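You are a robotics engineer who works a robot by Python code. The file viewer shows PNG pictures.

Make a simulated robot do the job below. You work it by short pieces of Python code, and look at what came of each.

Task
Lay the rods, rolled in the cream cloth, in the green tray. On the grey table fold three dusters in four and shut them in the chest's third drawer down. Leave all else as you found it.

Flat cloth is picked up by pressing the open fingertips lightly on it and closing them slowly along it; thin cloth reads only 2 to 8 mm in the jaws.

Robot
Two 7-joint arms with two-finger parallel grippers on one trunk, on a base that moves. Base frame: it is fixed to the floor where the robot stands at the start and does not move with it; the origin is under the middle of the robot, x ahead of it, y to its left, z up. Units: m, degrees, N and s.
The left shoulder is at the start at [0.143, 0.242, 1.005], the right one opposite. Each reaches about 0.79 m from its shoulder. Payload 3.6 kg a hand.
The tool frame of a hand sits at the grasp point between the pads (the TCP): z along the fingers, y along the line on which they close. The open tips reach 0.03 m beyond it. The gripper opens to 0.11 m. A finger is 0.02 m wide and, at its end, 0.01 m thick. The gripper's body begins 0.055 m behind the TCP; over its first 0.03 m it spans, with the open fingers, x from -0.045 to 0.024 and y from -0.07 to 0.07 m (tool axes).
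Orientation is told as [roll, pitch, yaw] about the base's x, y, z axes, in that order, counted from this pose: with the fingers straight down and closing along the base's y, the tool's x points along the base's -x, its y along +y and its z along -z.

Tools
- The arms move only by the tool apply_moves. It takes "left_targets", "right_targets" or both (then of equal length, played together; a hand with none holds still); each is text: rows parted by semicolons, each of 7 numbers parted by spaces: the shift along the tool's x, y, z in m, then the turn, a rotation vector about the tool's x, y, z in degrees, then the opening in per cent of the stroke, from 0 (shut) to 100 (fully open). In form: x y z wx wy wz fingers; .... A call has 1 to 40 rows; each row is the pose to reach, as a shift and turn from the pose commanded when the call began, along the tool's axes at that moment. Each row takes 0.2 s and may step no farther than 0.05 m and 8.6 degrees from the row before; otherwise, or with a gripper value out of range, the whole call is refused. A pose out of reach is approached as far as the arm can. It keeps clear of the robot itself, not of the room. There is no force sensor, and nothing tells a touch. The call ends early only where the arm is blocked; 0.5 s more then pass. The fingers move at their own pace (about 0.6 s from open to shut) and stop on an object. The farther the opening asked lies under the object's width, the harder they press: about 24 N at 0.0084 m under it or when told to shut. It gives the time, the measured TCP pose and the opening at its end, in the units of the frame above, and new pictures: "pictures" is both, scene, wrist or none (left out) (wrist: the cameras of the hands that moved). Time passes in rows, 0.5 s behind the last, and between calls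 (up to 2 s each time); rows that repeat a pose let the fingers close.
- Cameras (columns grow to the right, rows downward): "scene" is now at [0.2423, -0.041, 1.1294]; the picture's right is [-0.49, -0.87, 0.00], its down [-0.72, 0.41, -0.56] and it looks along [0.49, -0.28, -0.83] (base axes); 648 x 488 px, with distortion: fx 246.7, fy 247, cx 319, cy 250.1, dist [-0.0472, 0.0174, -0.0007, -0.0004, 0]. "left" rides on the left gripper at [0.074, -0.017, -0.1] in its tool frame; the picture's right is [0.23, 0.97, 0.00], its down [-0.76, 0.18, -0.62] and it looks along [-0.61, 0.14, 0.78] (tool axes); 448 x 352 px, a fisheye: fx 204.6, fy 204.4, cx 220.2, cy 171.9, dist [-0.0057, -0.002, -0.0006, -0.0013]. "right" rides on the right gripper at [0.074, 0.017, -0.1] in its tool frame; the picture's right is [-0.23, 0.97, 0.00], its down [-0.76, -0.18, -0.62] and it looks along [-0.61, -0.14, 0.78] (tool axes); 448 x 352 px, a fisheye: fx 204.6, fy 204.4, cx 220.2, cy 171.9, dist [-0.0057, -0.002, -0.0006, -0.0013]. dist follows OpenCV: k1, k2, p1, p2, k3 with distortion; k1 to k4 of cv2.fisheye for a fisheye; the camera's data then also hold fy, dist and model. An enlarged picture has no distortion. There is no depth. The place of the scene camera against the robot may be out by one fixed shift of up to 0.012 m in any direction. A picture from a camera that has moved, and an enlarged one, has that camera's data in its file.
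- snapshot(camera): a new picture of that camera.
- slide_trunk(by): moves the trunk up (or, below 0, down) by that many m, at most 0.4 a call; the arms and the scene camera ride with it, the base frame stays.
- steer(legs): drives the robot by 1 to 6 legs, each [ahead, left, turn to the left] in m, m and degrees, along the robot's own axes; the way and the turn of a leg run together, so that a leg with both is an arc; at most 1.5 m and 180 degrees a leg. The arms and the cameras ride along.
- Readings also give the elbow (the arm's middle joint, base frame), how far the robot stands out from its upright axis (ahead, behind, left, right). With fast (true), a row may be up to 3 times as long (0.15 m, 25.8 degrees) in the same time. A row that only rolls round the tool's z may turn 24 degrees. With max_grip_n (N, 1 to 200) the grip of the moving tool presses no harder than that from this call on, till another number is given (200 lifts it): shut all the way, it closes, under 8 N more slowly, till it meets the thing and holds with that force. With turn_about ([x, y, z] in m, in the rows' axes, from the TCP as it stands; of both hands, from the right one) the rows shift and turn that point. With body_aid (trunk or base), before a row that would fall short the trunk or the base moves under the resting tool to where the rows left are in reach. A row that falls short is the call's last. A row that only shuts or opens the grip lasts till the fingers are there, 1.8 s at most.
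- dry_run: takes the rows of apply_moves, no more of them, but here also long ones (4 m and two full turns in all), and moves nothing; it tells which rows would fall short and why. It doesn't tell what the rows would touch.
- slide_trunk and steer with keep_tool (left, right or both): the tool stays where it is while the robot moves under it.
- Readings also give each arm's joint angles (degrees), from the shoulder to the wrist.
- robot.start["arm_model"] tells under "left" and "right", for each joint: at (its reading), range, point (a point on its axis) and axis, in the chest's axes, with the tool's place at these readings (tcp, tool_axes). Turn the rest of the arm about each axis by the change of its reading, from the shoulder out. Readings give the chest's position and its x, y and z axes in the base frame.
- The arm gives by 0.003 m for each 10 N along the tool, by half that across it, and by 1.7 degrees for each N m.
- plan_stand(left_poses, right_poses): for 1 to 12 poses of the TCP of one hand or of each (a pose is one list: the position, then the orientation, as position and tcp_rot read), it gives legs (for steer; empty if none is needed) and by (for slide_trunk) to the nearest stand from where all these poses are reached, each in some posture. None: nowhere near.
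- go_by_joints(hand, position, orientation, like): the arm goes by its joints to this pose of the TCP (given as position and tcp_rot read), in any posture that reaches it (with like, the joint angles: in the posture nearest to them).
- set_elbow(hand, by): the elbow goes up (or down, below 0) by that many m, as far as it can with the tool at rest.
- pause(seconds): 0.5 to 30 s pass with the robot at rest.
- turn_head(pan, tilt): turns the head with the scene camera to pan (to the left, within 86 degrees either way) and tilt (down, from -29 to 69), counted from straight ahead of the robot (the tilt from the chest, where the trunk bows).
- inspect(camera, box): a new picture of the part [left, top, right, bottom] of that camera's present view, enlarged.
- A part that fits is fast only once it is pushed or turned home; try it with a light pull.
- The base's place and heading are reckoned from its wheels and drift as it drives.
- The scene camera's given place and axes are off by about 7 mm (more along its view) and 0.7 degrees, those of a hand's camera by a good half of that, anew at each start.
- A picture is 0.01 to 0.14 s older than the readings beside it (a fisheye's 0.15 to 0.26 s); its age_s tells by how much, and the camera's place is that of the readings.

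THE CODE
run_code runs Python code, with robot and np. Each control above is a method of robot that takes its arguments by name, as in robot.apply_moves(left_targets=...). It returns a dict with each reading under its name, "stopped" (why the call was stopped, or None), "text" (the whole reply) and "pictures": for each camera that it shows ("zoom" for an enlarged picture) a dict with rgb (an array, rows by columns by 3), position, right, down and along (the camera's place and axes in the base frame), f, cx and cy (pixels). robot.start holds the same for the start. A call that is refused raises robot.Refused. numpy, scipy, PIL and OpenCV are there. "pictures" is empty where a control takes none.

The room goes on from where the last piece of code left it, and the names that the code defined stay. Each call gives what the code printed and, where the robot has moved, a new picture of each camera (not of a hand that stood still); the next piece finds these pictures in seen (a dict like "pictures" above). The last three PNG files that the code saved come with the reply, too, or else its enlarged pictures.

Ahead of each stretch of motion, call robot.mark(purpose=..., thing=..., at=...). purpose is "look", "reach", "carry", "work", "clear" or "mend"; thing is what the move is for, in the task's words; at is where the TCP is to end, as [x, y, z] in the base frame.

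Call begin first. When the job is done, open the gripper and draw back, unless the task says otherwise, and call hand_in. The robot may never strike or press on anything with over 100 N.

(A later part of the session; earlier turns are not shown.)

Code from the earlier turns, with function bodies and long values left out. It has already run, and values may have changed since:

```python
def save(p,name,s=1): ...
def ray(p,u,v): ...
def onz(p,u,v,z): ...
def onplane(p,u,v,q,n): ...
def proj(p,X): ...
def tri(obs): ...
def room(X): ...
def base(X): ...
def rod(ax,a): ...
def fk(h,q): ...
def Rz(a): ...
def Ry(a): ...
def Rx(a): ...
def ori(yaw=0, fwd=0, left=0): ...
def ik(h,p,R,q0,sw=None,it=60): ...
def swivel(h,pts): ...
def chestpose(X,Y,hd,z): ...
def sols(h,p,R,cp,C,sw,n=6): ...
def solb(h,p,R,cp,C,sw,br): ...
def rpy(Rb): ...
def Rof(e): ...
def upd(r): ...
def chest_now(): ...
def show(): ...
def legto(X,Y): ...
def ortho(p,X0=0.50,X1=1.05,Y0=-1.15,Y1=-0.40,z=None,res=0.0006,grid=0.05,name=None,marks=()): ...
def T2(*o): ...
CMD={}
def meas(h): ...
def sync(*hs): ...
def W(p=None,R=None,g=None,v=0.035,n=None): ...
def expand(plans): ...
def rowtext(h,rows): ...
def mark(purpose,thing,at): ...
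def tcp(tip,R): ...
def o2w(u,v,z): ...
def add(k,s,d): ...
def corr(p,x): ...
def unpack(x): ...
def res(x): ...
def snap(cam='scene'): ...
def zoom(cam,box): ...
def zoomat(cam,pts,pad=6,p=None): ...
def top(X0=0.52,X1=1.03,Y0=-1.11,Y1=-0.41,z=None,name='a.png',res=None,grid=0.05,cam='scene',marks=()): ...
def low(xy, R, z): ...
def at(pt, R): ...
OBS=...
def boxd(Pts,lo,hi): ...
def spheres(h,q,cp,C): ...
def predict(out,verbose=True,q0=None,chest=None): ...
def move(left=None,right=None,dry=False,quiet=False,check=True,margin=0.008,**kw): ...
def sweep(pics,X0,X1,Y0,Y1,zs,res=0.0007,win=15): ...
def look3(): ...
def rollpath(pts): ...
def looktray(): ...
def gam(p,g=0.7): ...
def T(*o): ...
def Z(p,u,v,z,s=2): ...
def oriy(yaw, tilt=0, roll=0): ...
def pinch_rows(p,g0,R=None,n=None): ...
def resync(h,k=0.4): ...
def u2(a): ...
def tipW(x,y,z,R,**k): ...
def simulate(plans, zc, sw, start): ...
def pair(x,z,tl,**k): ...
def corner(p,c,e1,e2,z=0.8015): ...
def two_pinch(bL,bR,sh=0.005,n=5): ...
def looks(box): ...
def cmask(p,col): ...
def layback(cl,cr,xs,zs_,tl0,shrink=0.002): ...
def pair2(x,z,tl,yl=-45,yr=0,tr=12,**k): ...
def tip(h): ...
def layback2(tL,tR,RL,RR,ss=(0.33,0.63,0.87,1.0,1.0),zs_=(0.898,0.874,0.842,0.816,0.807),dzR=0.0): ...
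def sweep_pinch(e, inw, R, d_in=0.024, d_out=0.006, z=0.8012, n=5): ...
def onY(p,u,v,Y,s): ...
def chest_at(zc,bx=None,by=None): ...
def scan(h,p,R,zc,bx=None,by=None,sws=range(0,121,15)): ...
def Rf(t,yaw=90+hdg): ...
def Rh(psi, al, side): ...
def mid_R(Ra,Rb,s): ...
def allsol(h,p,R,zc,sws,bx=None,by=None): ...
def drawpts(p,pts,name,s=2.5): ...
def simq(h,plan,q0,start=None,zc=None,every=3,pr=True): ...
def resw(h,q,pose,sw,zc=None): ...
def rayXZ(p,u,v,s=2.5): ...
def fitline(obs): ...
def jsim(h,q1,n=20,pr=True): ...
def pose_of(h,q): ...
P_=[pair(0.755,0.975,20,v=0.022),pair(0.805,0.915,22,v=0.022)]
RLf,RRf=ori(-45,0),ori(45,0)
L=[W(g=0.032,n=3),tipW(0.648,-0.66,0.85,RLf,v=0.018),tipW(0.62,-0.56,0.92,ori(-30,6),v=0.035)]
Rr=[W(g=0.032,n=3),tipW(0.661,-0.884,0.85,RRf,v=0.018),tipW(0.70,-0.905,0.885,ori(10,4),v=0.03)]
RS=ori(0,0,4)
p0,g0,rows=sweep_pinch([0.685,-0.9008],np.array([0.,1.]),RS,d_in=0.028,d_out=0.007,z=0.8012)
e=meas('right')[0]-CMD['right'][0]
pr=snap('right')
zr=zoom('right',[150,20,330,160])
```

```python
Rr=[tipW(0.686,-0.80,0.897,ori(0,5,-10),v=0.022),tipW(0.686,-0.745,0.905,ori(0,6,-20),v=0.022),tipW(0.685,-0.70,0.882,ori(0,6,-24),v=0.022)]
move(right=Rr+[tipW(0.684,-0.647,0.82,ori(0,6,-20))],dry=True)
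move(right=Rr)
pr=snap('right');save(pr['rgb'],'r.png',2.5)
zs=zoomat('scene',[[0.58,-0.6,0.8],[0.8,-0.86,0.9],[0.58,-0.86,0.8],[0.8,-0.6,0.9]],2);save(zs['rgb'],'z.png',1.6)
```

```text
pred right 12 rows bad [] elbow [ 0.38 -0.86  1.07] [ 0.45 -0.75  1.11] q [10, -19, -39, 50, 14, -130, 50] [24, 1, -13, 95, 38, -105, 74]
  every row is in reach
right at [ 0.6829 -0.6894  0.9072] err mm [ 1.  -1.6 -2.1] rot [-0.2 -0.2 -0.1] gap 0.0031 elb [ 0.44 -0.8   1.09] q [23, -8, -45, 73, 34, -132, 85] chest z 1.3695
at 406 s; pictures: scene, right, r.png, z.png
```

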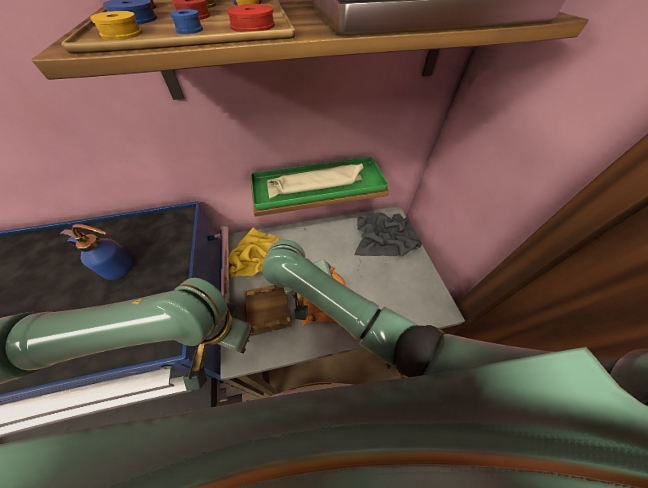

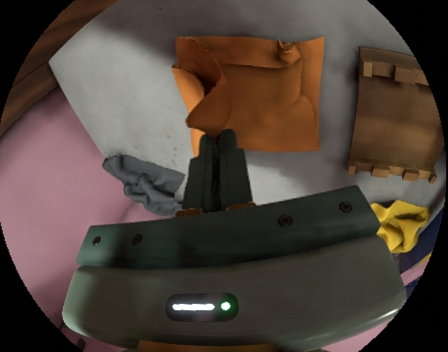

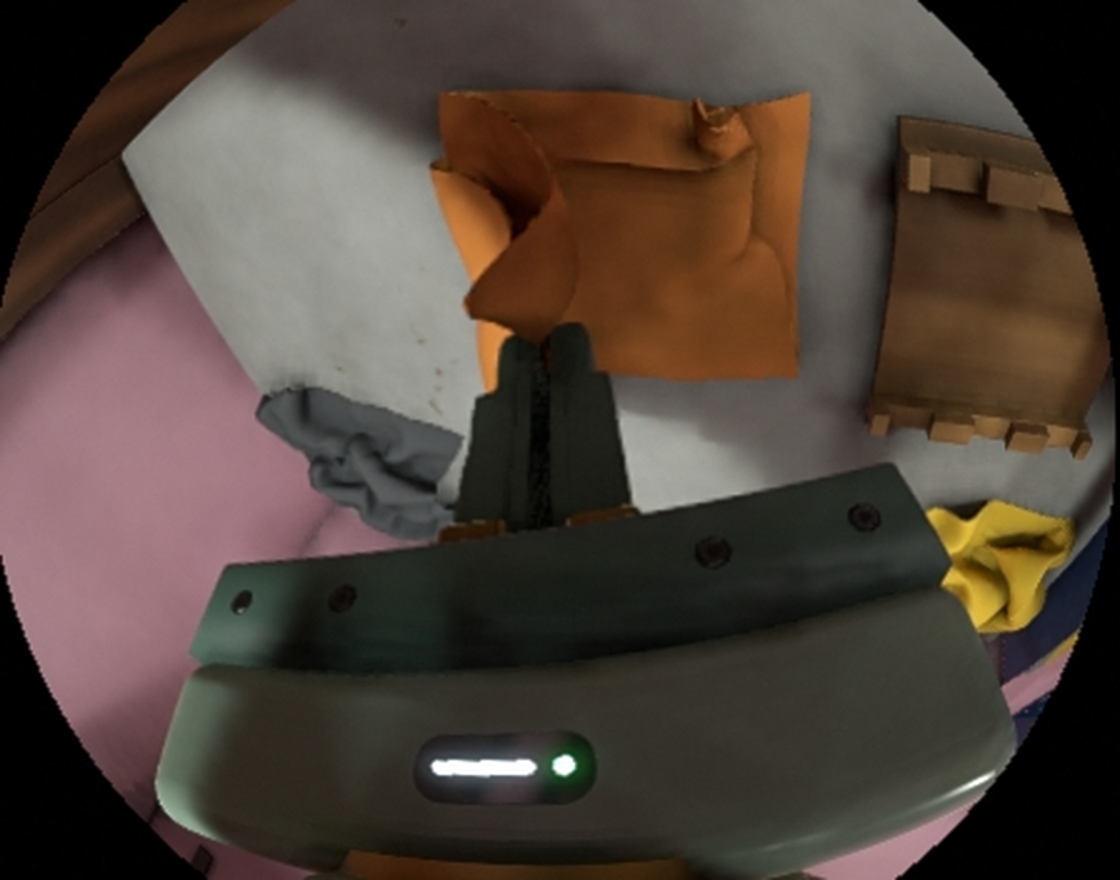

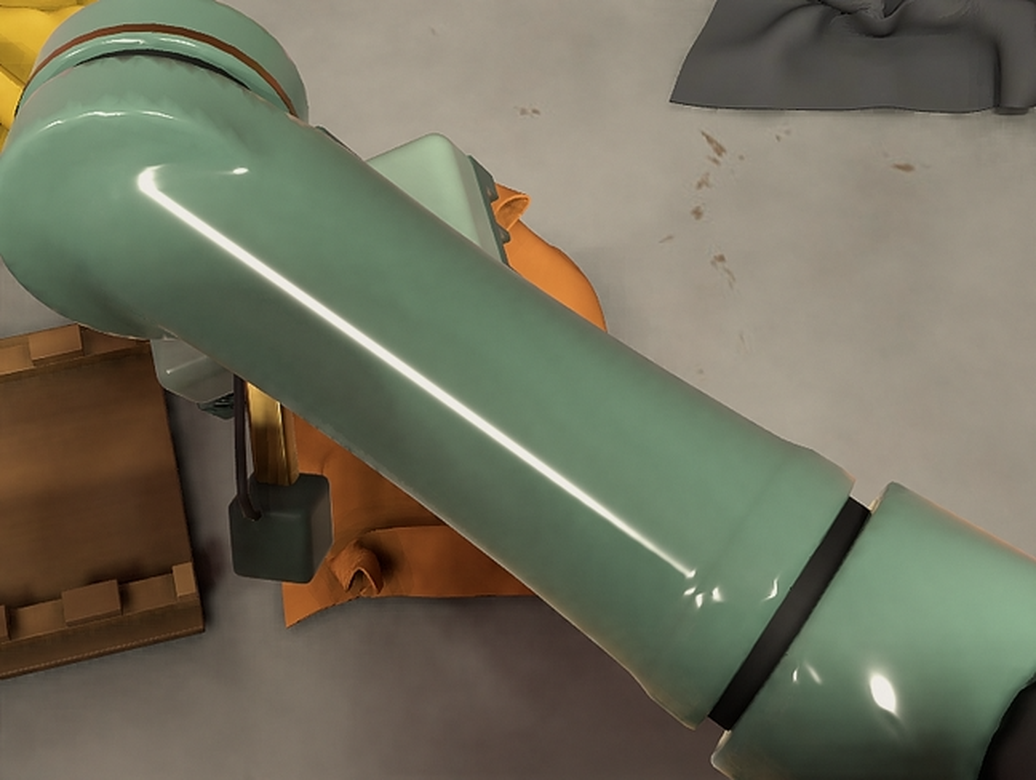

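```python
zr=zoom('right',[160,25,260,165]);save(gam(zr,0.7),'r.png',2.5)
pl=snap('left');zl=zoom('left',[40,120,170,230]);save(gam(zl,0.8),'l.png',2.2)
```

```text
at 406 s; pictures: r.png, l.png
```

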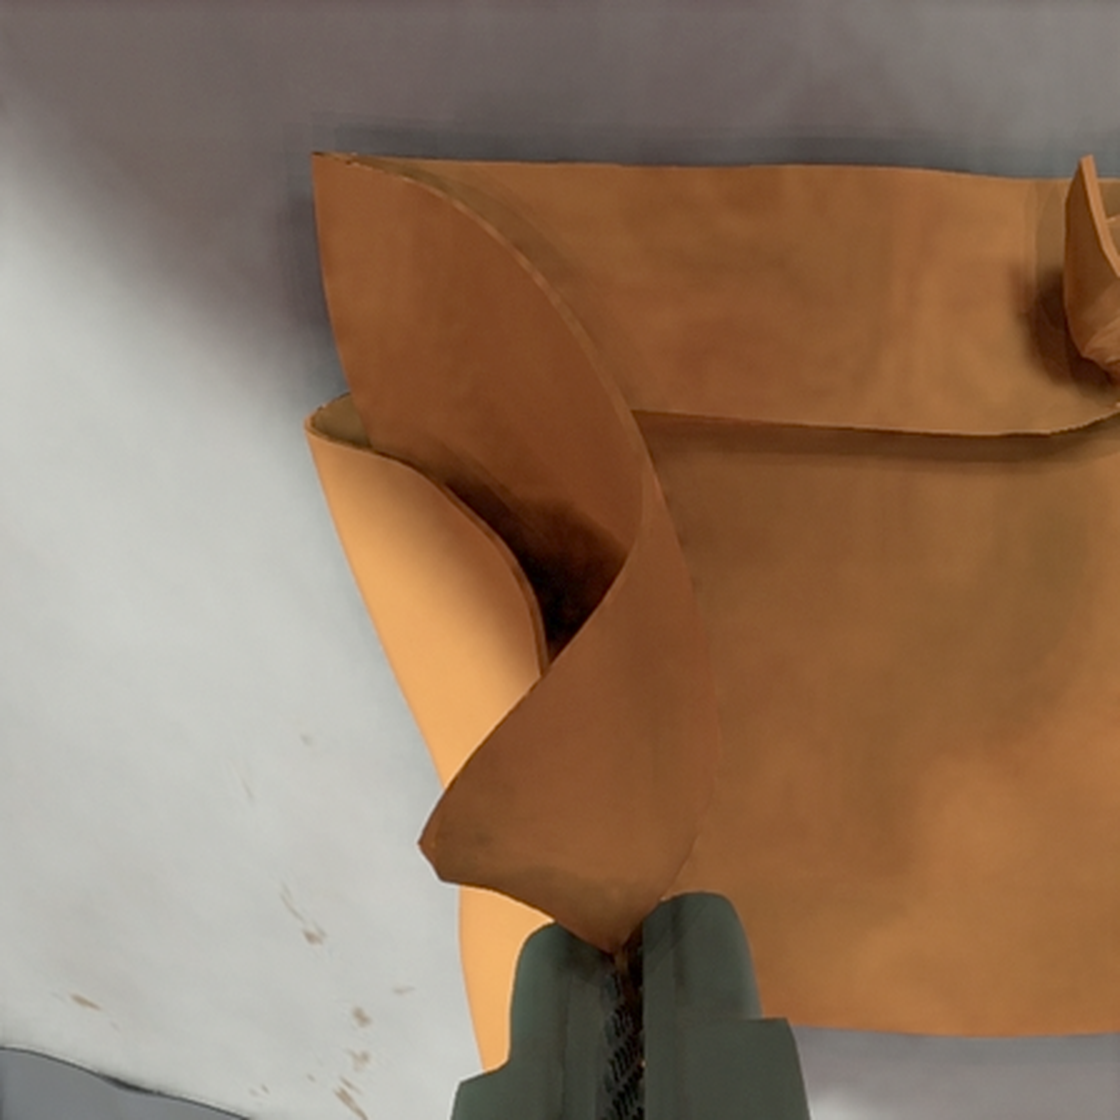

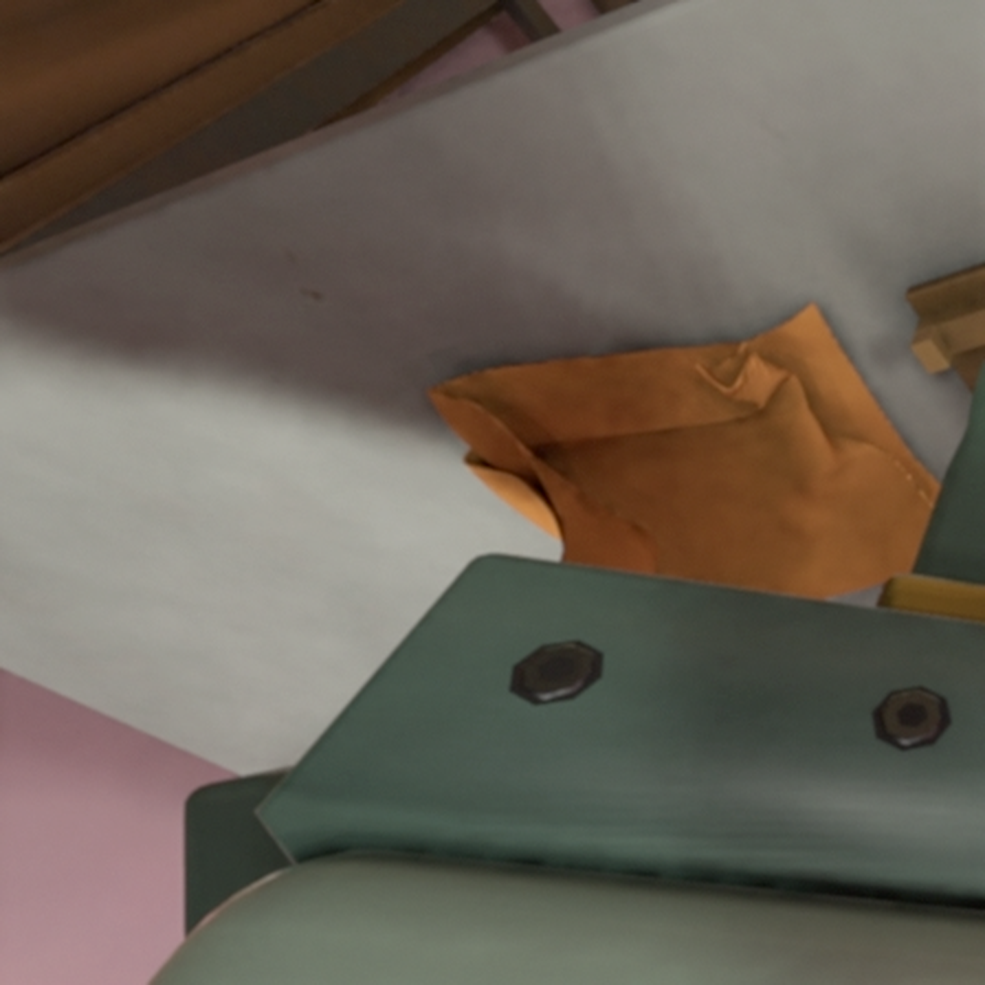

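```python
Rr=[tipW(0.683,-0.665,0.855,ori(-22,6,-26),v=0.018),tipW(0.681,-0.648,0.828,ori(-34,6,-26),v=0.014)]
move(right=Rr,dry=True)
move(right=Rr)
pr=snap('right');save(pr['rgb'],'r.png',2.5)
zl=zoom('left',[40,120,170,230]);save(gam(zl,0.8),'l.png',2.2)
```

```text
pred right 6 rows bad [] elbow [ 0.44 -0.79  1.09] [ 0.46 -0.74  1.12] q [23, -20, -47, 46, 20, -129, 92] [27, -11, -45, 69, 31, -111, 116]
  tight {('arm', 'arm'): (0.021, '', 5)}
  every row is in reach
  tight {('arm', 'arm'): (0.021, '', 5)}
right at [ 0.6774 -0.6374  0.8526] err mm [-0.4 -2.5 -2.2] rot [-0.3 -0.5  0.2] gap 0.0031 elb [ 0.5  -0.77  1.14] q [38, -14, -74, 45, 49, -111, 129] chest z 1.3696
at 408 s; pictures: scene, right, r.png, l.png
```

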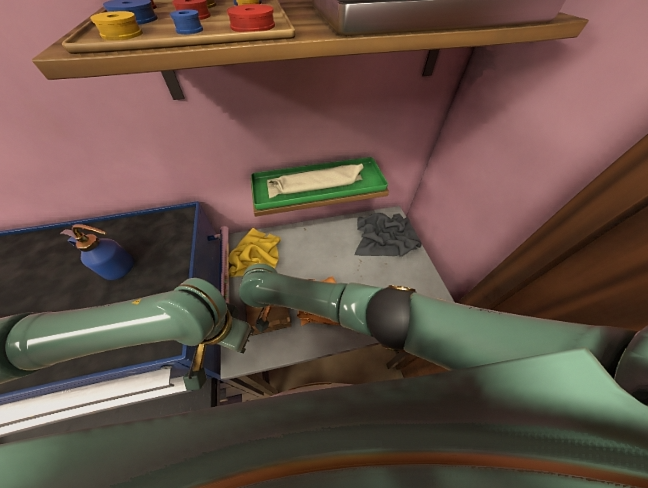

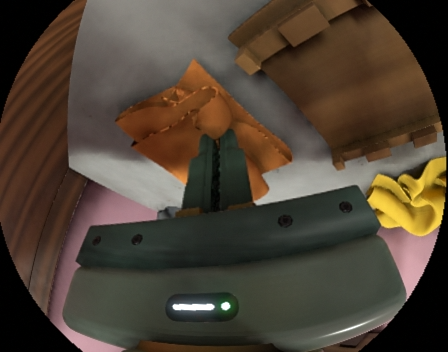

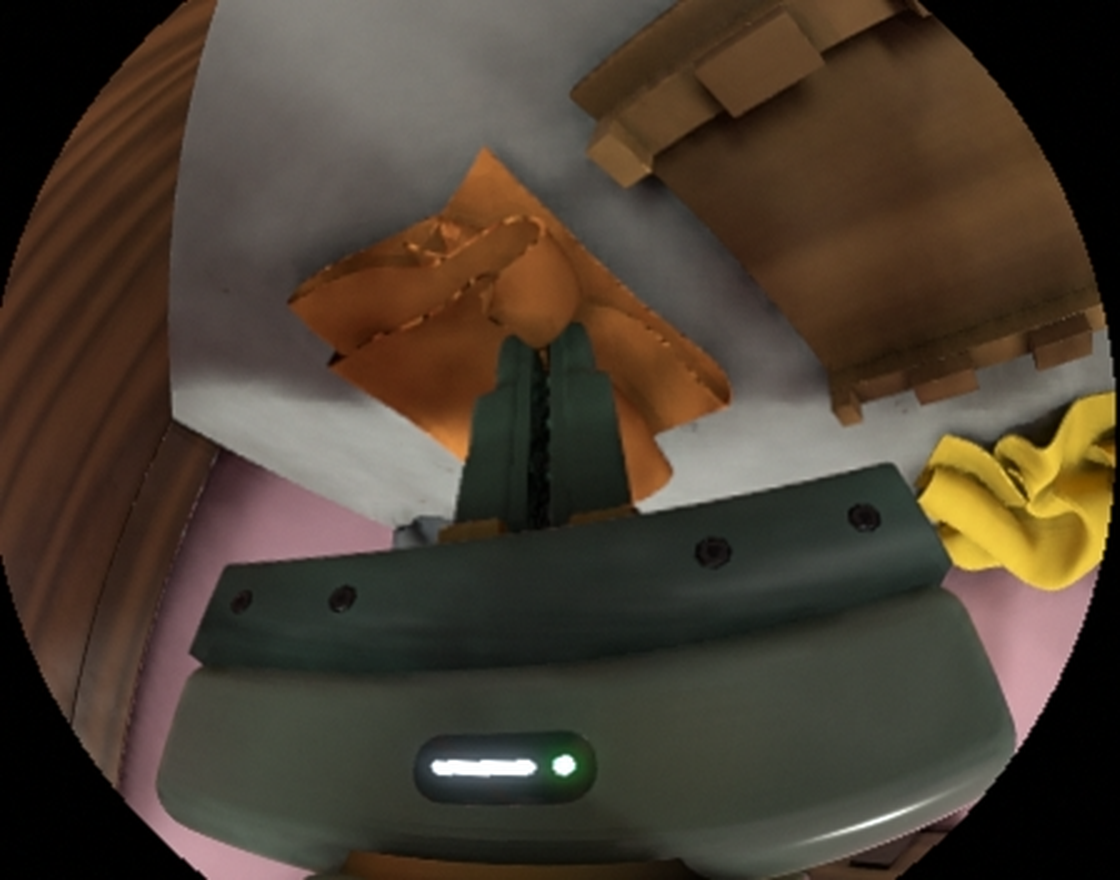

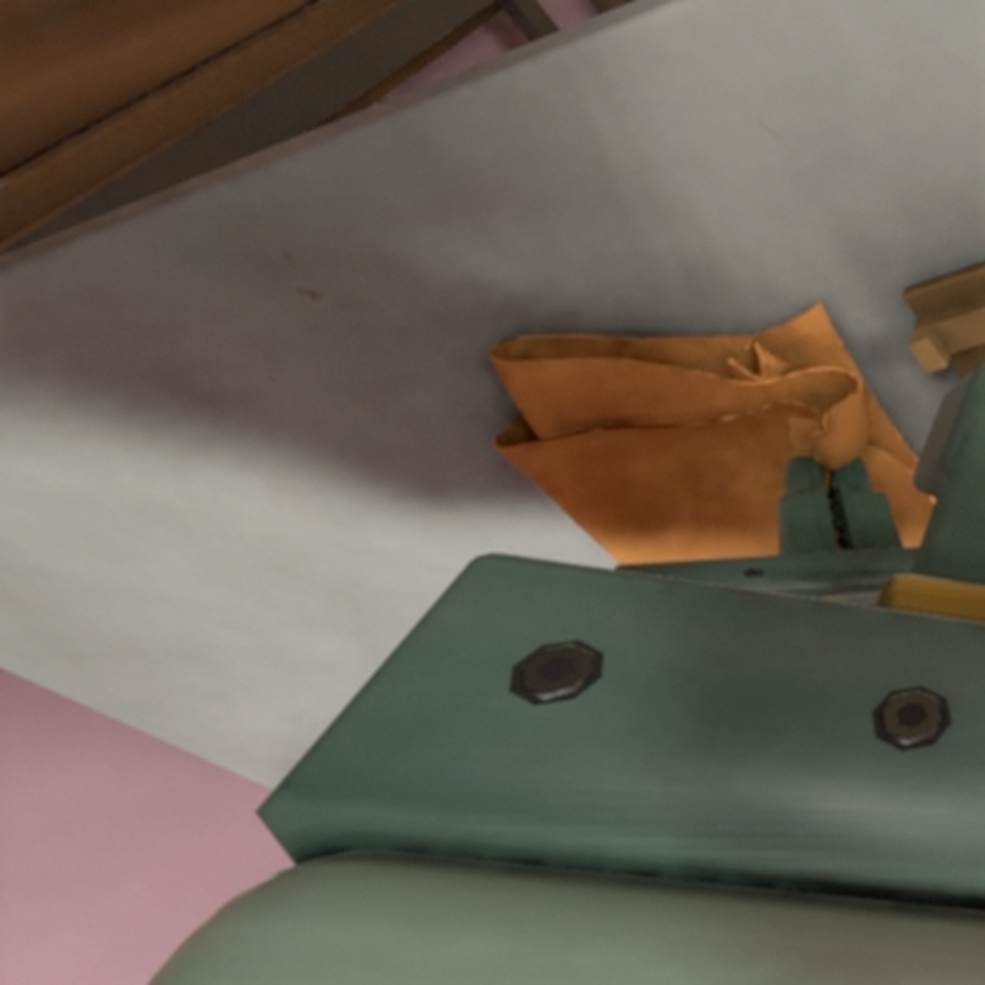

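```python
Rr=[tipW(0.682,-0.646,0.816,ori(-22,4,-14),v=0.01),W(g=0.045,n=4),tipW(0.682,-0.646,0.835,ori(-24,4,-10),v=0.012)]
move(right=Rr)
pr=snap('right');save(pr['rgb'],'r.png',2.5)
zl=zoom('left',[90,130,180,200]);save(gam(zl,0.8),'l.png',2.2)
```

```text
right at [ 0.6803 -0.6435  0.8636] err mm [ 0.4 -2.7 -0.9] rot [-0.1 -0.3 -0.2] gap 0.0454 elb [ 0.5  -0.84  1.12] q [37, -1, -71, 65, 58, -105, 116] chest z 1.3695
at 410 s; pictures: scene, right, r.png, l.png
```

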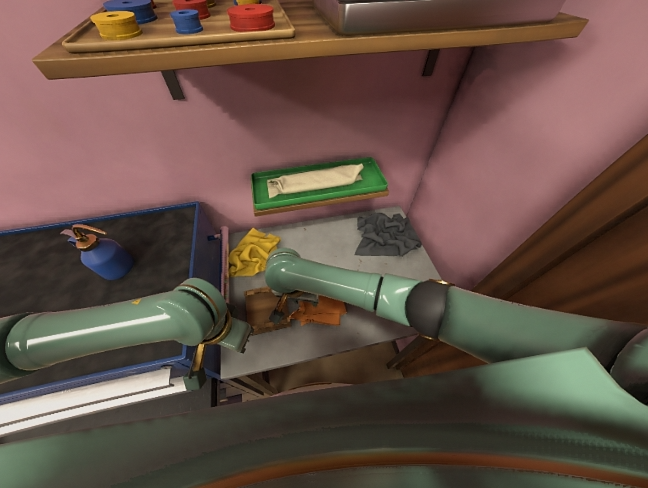

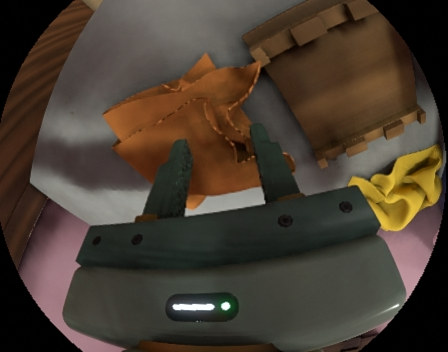

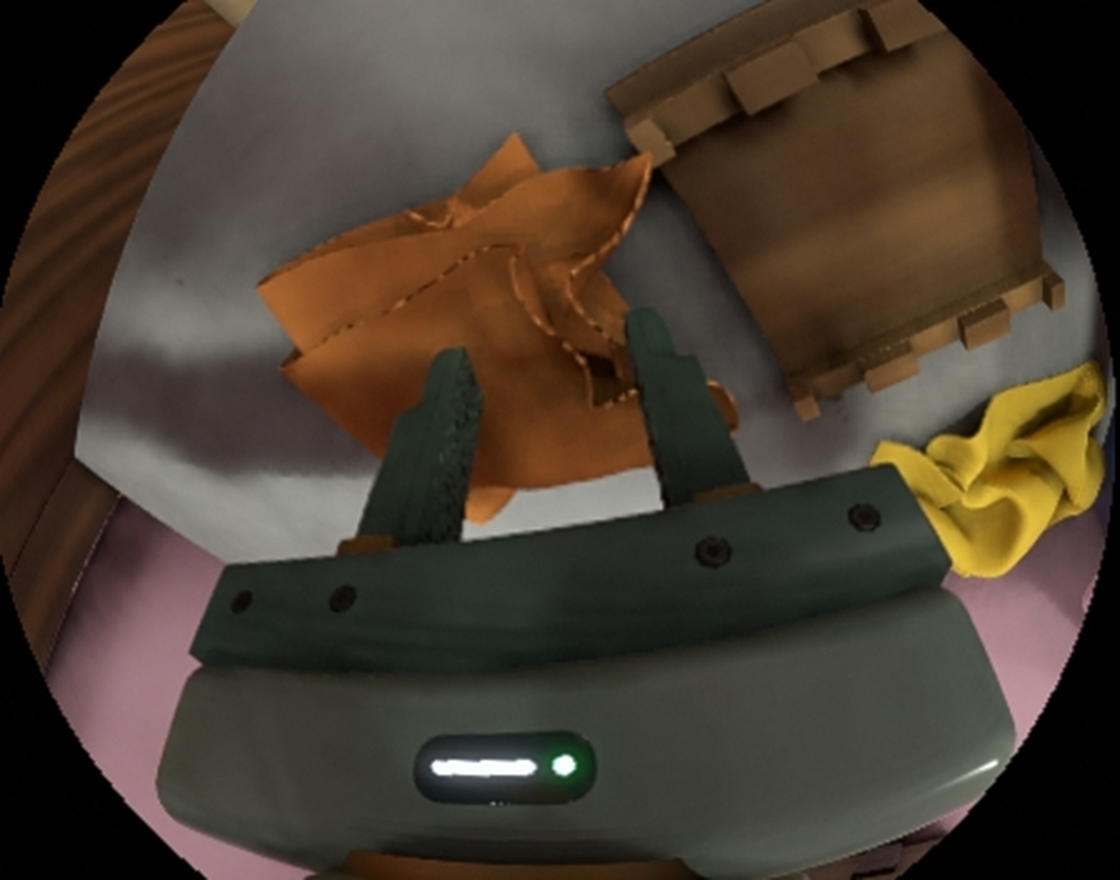

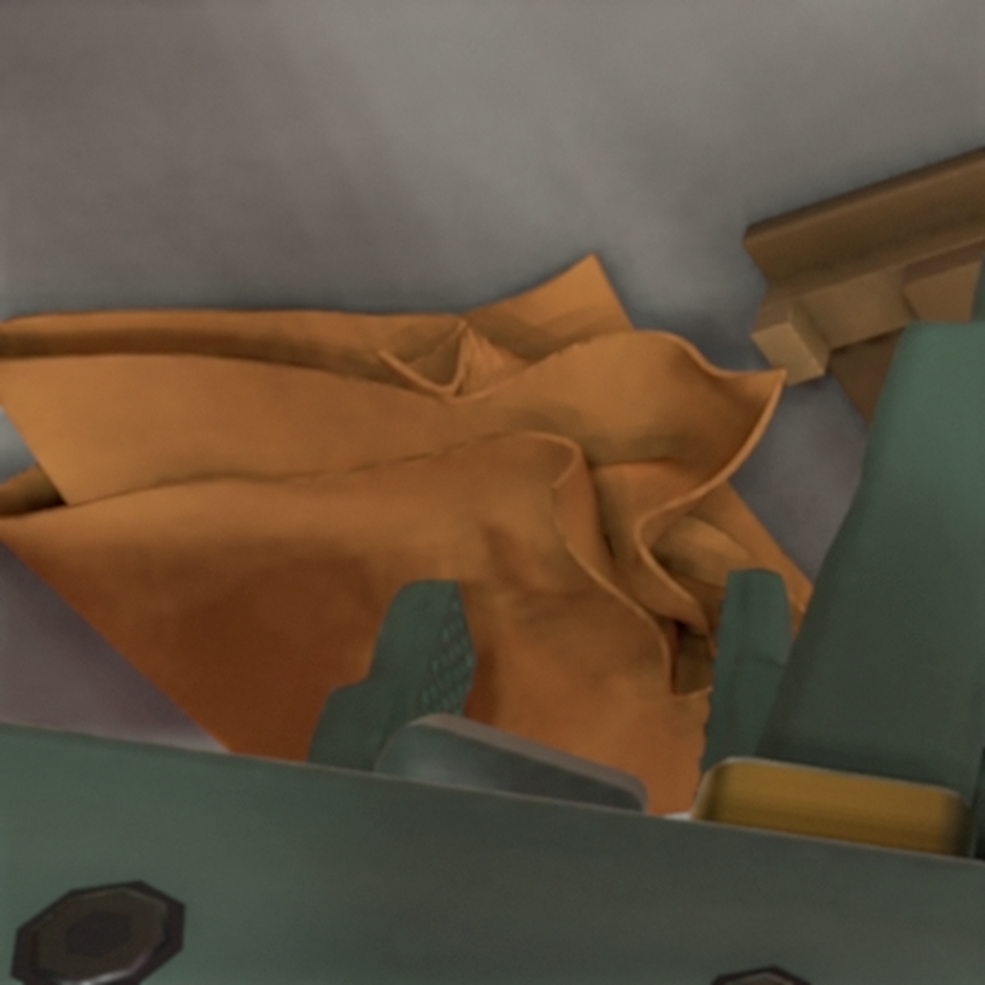

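```python
Rr=[tipW(0.69,-0.66,0.87,ori(-22,5,-6),v=0.025),tipW(0.74,-0.86,0.90,ori(-20,14,0),v=0.04)]
mark('clear','orange duster',Rr[-1]['p'])
move(right=Rr)
ps=top(0.58,0.82,-0.83,-0.57,0.808,'top.png',grid=0.02)
zl=zoom('left',[70,125,200,215]);save(gam(zl,0.8),'l.png',2.2)
pr=snap('right');save(pr['rgb'],'r.png',2)
```

```text
tight {('right', 'door'): (0.023, 'upper', 7)}
right at [ 0.731  -0.8591  0.9284] err mm [-1.8  0.9 -0.7] rot [-0.5 -0.2 -0. ] gap 0.0454 elb [ 0.46 -1.04  1.16] q [36, 37, -59, 94, 64, -89, 91] chest z 1.3695
top.png X=0.820-v*0.000253 Y=-0.570-u*0.000253
at 412 s; pictures: scene, right, top.png, l.png, r.png
```

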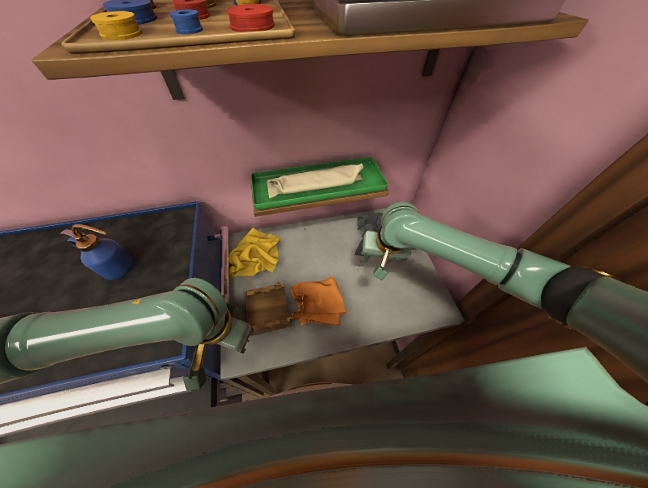

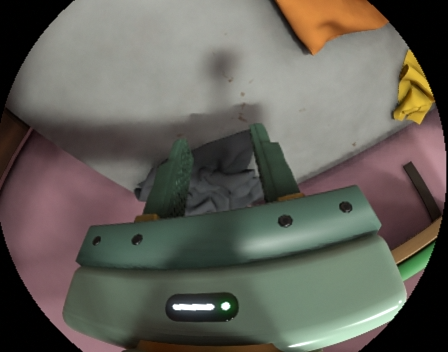

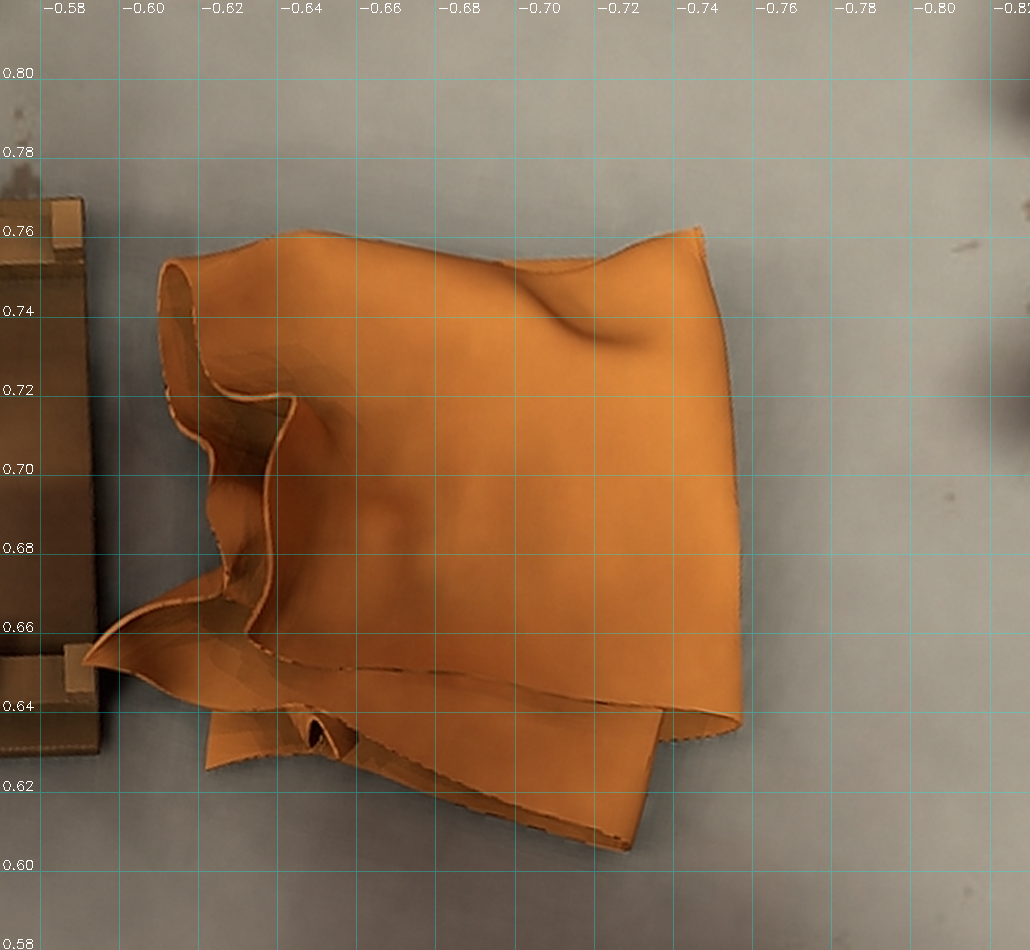

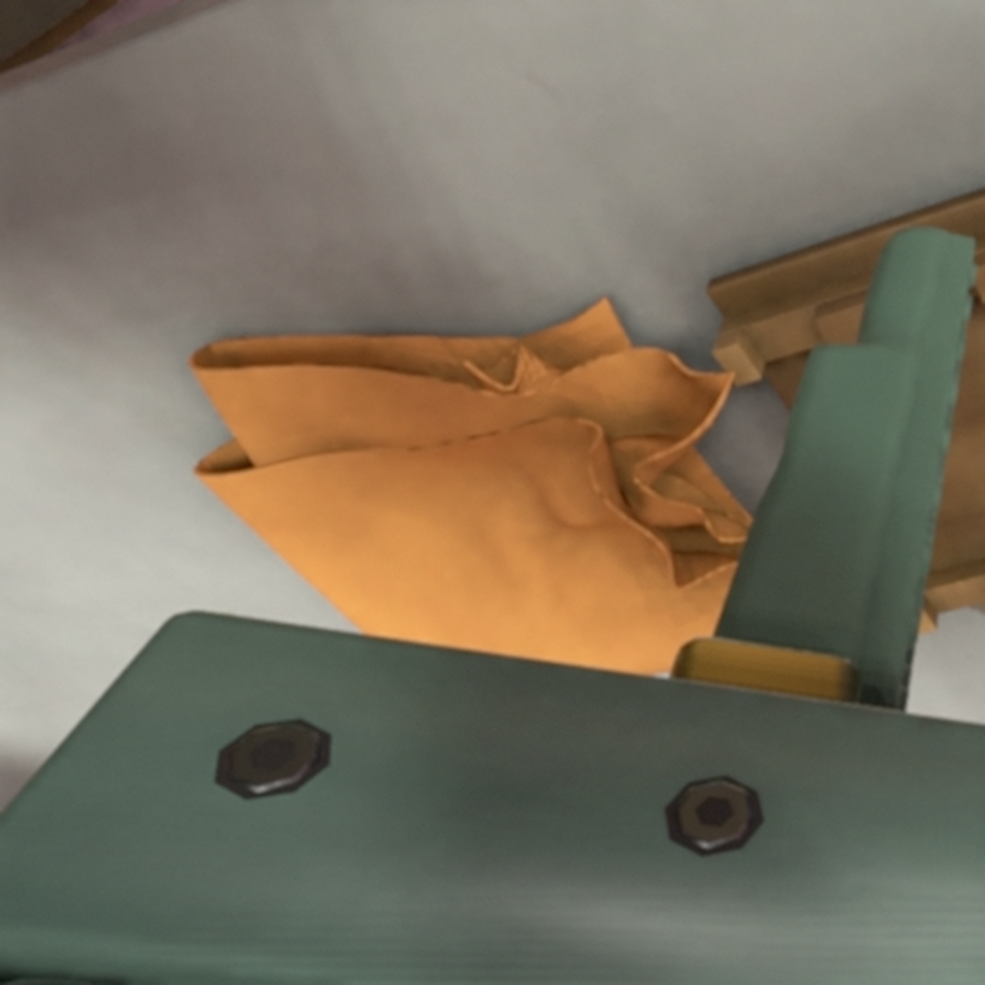

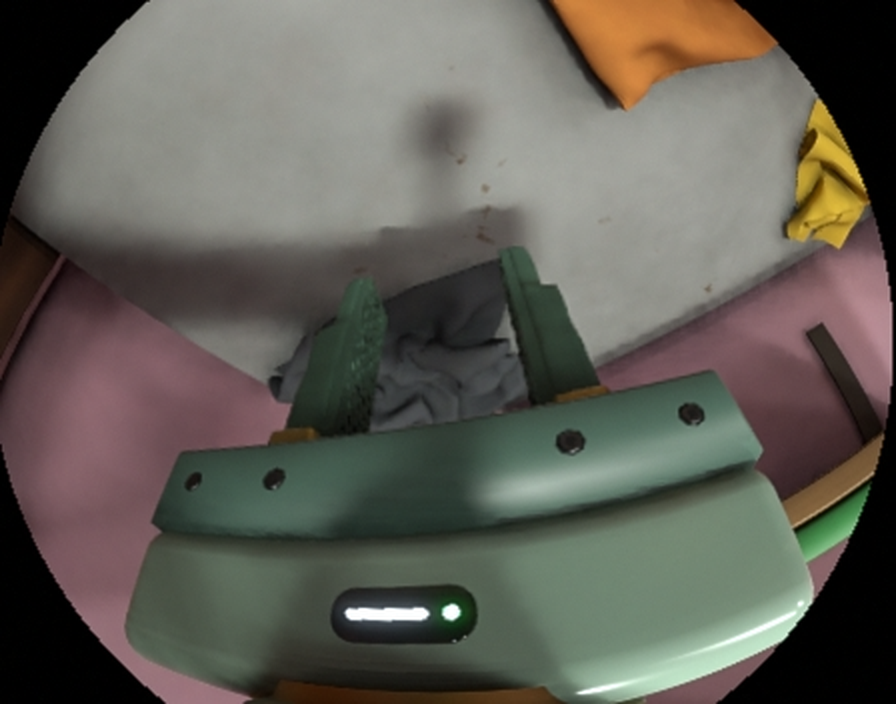

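```python
mark('reach','orange duster',[0.686,-0.668,0.832])
r=upd(robot.set_elbow(hand='right',by=-0.085))
r=upd(robot.slide_trunk(by=-0.04,keep_tool='both'));sync();show()
RP=ori(0,0,-3)
p0,g0,rows=sweep_pinch([0.688,-0.625],np.array([0.,-1.]),RP,d_in=0.044,d_out=0.010,z=0.8018,n=7)
L=[tipW(0.655,-0.60,0.89,ori(-10,3,-2),v=0.035,g=g0),W(p0+[0,0,0.05],RP,v=0.03),W(p0+[0,0,0.036],n=1)]
move(left=L,dry=True)
move(left=L)
pl=snap('left');save(pl['rgb'],'l.png',2.5)
```

```text
t 415.1 stop None base [ 0.2955 -0.6162] -3.7 chest [ 0.3136 -0.6166  1.3313] out [0.482, 0.311, 0.503, 0.363]
  left [ 0.5757 -0.4776  0.9728] z [ 0.1   0.   -0.99] y [0.5  0.87 0.05] gap 0.0322 elb [ 0.544 -0.191  1.171] q [51.0, 45.0, -86.0, 135.0, 82.0, -113.0, 99.0] sw 75
  right [ 0.732  -0.8607  0.9297] z [ 0.25  0.   -0.97] y [0.33 0.94 0.08] gap 0.0454 elb [ 0.409 -0.925  1.039] q [16.0, 12.0, -15.0, 102.0, 53.0, -119.0, 74.0] sw 18
 pred left 9 rows bad [] elbow [ 0.55 -0.37  1.11] [ 0.58 -0.21  1.16] q [48, 9, -86, 78, 76, -112, 100] [51, 40, -79, 129, 83, -96, 105]
  every row is in reach
left at [ 0.6882 -0.6414  0.8671] err mm [ 0.2 -1.  -0.7] rot [-0.1 -0.1  0.1] gap 0.0544 elb [ 0.58 -0.37  1.11] q [48, 9, -80, 77, 76, -95, 100] chest z 1.3313
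at 417 s; pictures: scene, left, l.png
```

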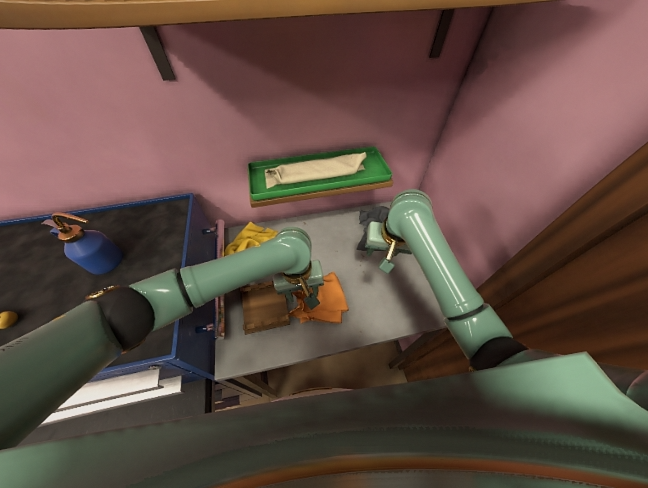

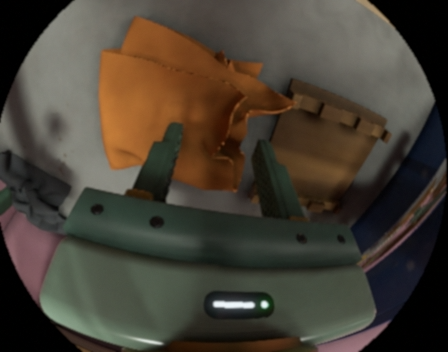

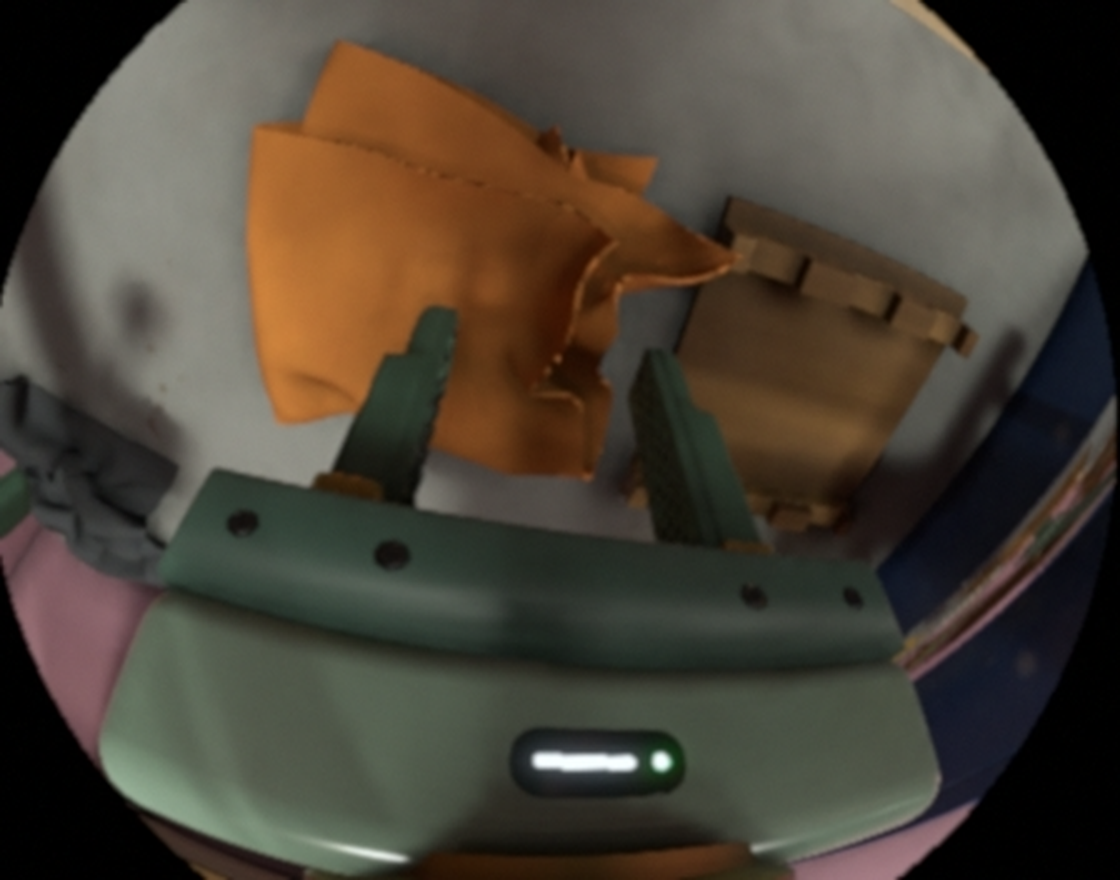

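```python
move(left=[W(p0+[0,0,0.008],v=0.015)])
e=meas('left')[0]-CMD['left'][0]
pa=p0-e*[1,1,0.7]-[0,0,0.0002];pb=pa+[0,-(g0/2-0.003),0.0002]
move(left=[W(pa,n=2),W(pb,g=0.005,n=7),W(g=0.0,n=1),W(n=1)])
zl=zoom('left',[140,30,310,170]);save(gam(zl,0.8),'l0.png',2)
mark('carry','orange duster',[0.452,0.05,0.705])
move(left=[W(pb+[0,-0.008,0.055],v=0.018)])
zl=zoom('left',[120,20,310,170]);save(gam(zl,0.8),'l.png',2)
zs=zoomat('scene',[[0.58,-0.6,0.8],[0.8,-0.8,0.86],[0.58,-0.8,0.8],[0.8,-0.6,0.86]],2);save(zs['rgb'],'z.png',1.6)
```

```text
left at [ 0.6878 -0.6408  0.8397] err mm [-0.2 -0.4 -0.1] rot [ 0.1 -0.1  0.1] gap 0.0544 elb [ 0.57 -0.38  1.11] q [46, 7, -80, 72, 73, -90, 96] chest z 1.3313
left at [ 0.6894 -0.6631  0.8343] err mm [1.2 1.  2.5] rot [-0.1 -0.1  0.1] gap 0.007 elb [ 0.57 -0.41  1.11] q [46, 2, -80, 66, 72, -89, 94] chest z 1.3314
left at [ 0.6882 -0.672   0.8866] err mm [-0.   0.1 -0.2] rot [-0.1 -0.2  0.2] gap 0.0059 elb [ 0.58 -0.4   1.12] q [50, 4, -79, 76, 78, -99, 103] chest z 1.3313
at 427 s; pictures: scene, left, l0.png, l.png, z.png
```

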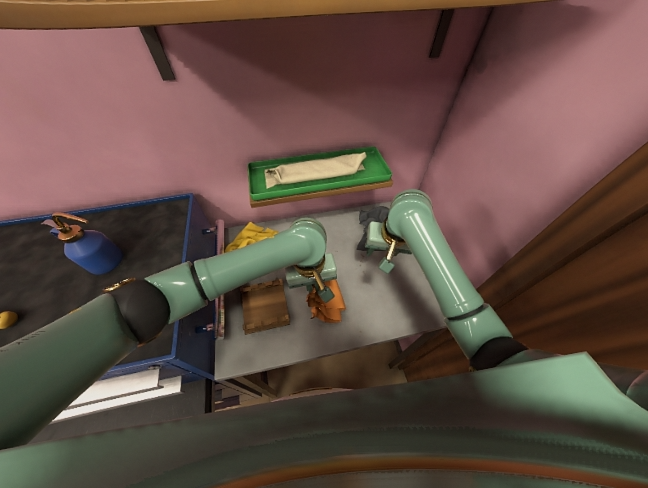

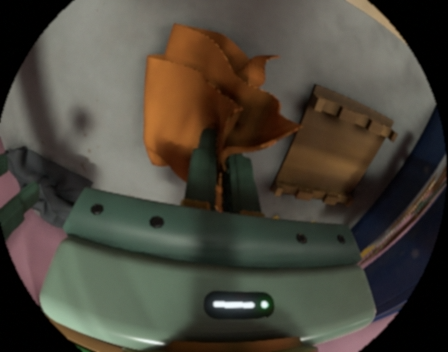

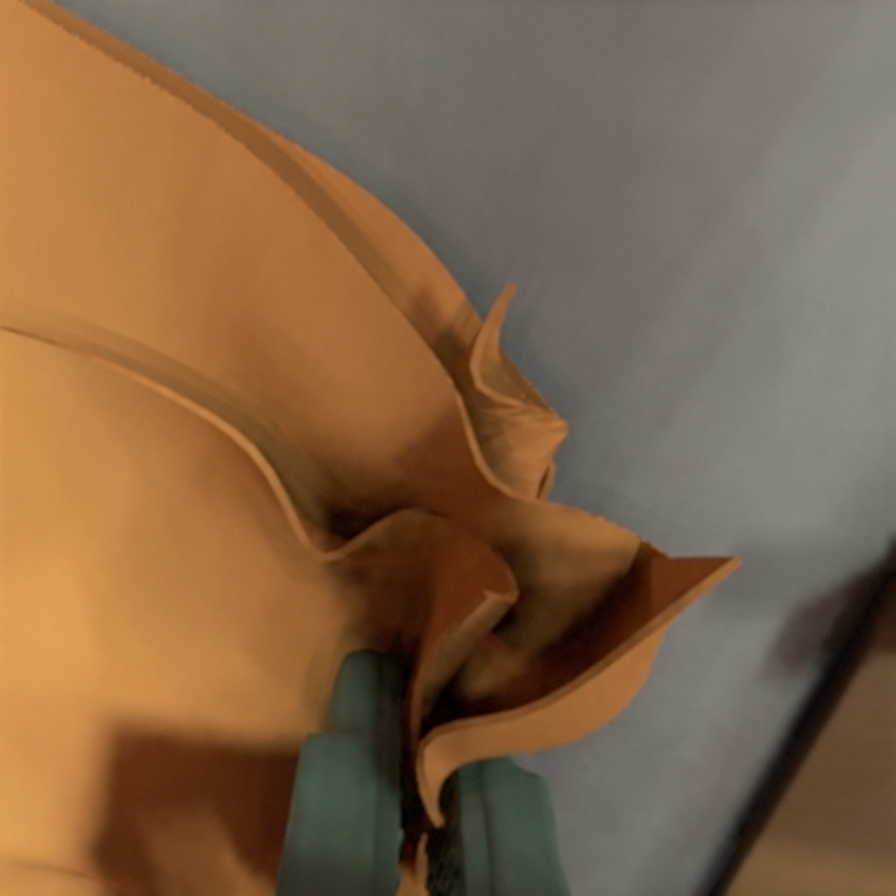

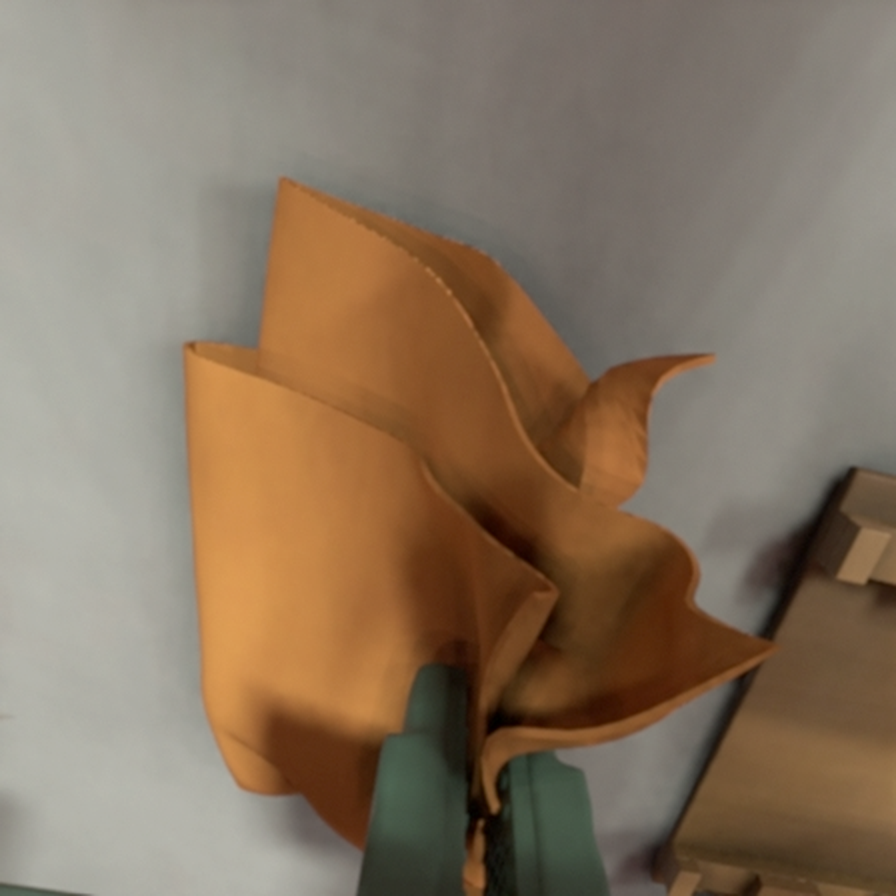

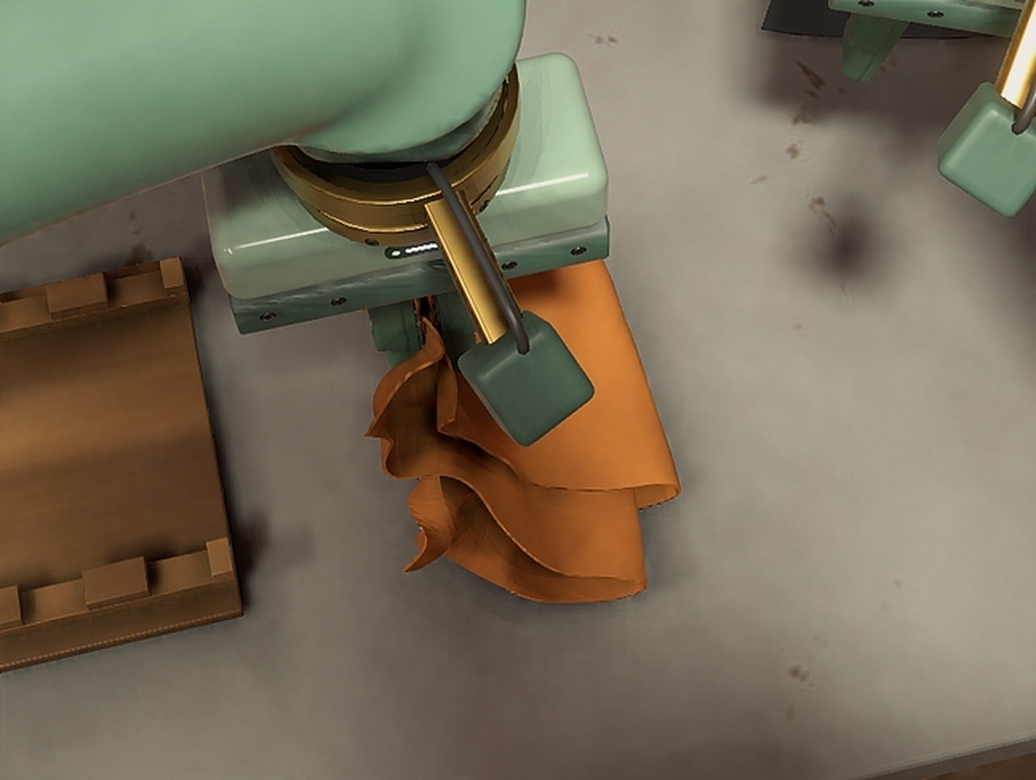

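```python
import inspect as _i
print(OBS)
show()
```

```text
{'chest': ([0.551, -0.391, 0], [1.0, 0.29, 0.975]), 'handles': ([0.52, -0.345, 0], [0.56, 0.25, 0.94]), 'bar': ([0.6, -0.445, 0.865], [0.98, -0.385, 0.895]), 'door': ([-1, -1.5, 0], [2, -1.118, 2.5]), 'wall': ([1.025, -2, 0], [1.5, 1, 2.5]), 'shelf': ([0.879, -0.96, 1.002], [1.03, -0.55, 1.042]), 'shelf2': ([0.74, -1.08, 1.37], [1.03, -0.39, 1.5]), 'table': ([0.538, -1.09, 0.77], [1.02, -0.4, 0.8]), 'can': ([0.78, -0.33, 0.97], [0.88, -0.11, 1.17]), 'dfront': ([0.302, -0.365, 0.648], [0.355, 0.27, 0.744]), 'dright': ([0.34, -0.365, 0.648], [0.56, -0.345, 0.738]), 'dfloor': ([0.34, -0.365, 0.64], [1.0, 0.27, 0.663])}
t 426.7 stop None base [ 0.2955 -0.6162] -3.7 chest [ 0.3137 -0.6168  1.3313] out [0.482, 0.311, 0.304, 0.363]
  left [ 0.6882 -0.672   0.8866] z [ 0.   -0.05 -1.  ] y [-0.    1.   -0.05] gap 0.0059 elb [ 0.583 -0.395  1.118] q [50.0, 4.0, -79.0, 76.0, 78.0, -99.0, 103.0] sw 58
  right [ 0.7327 -0.8612  0.9284] z [ 0.25  0.   -0.97] y [0.33 0.94 0.08] gap 0.0454 elb [ 0.409 -0.925  1.039] q [16.0, 12.0, -15.0, 101.0, 53.0, -119.0, 74.0] sw 18
at 427 s; pictures: none, as the robot has not moved
```

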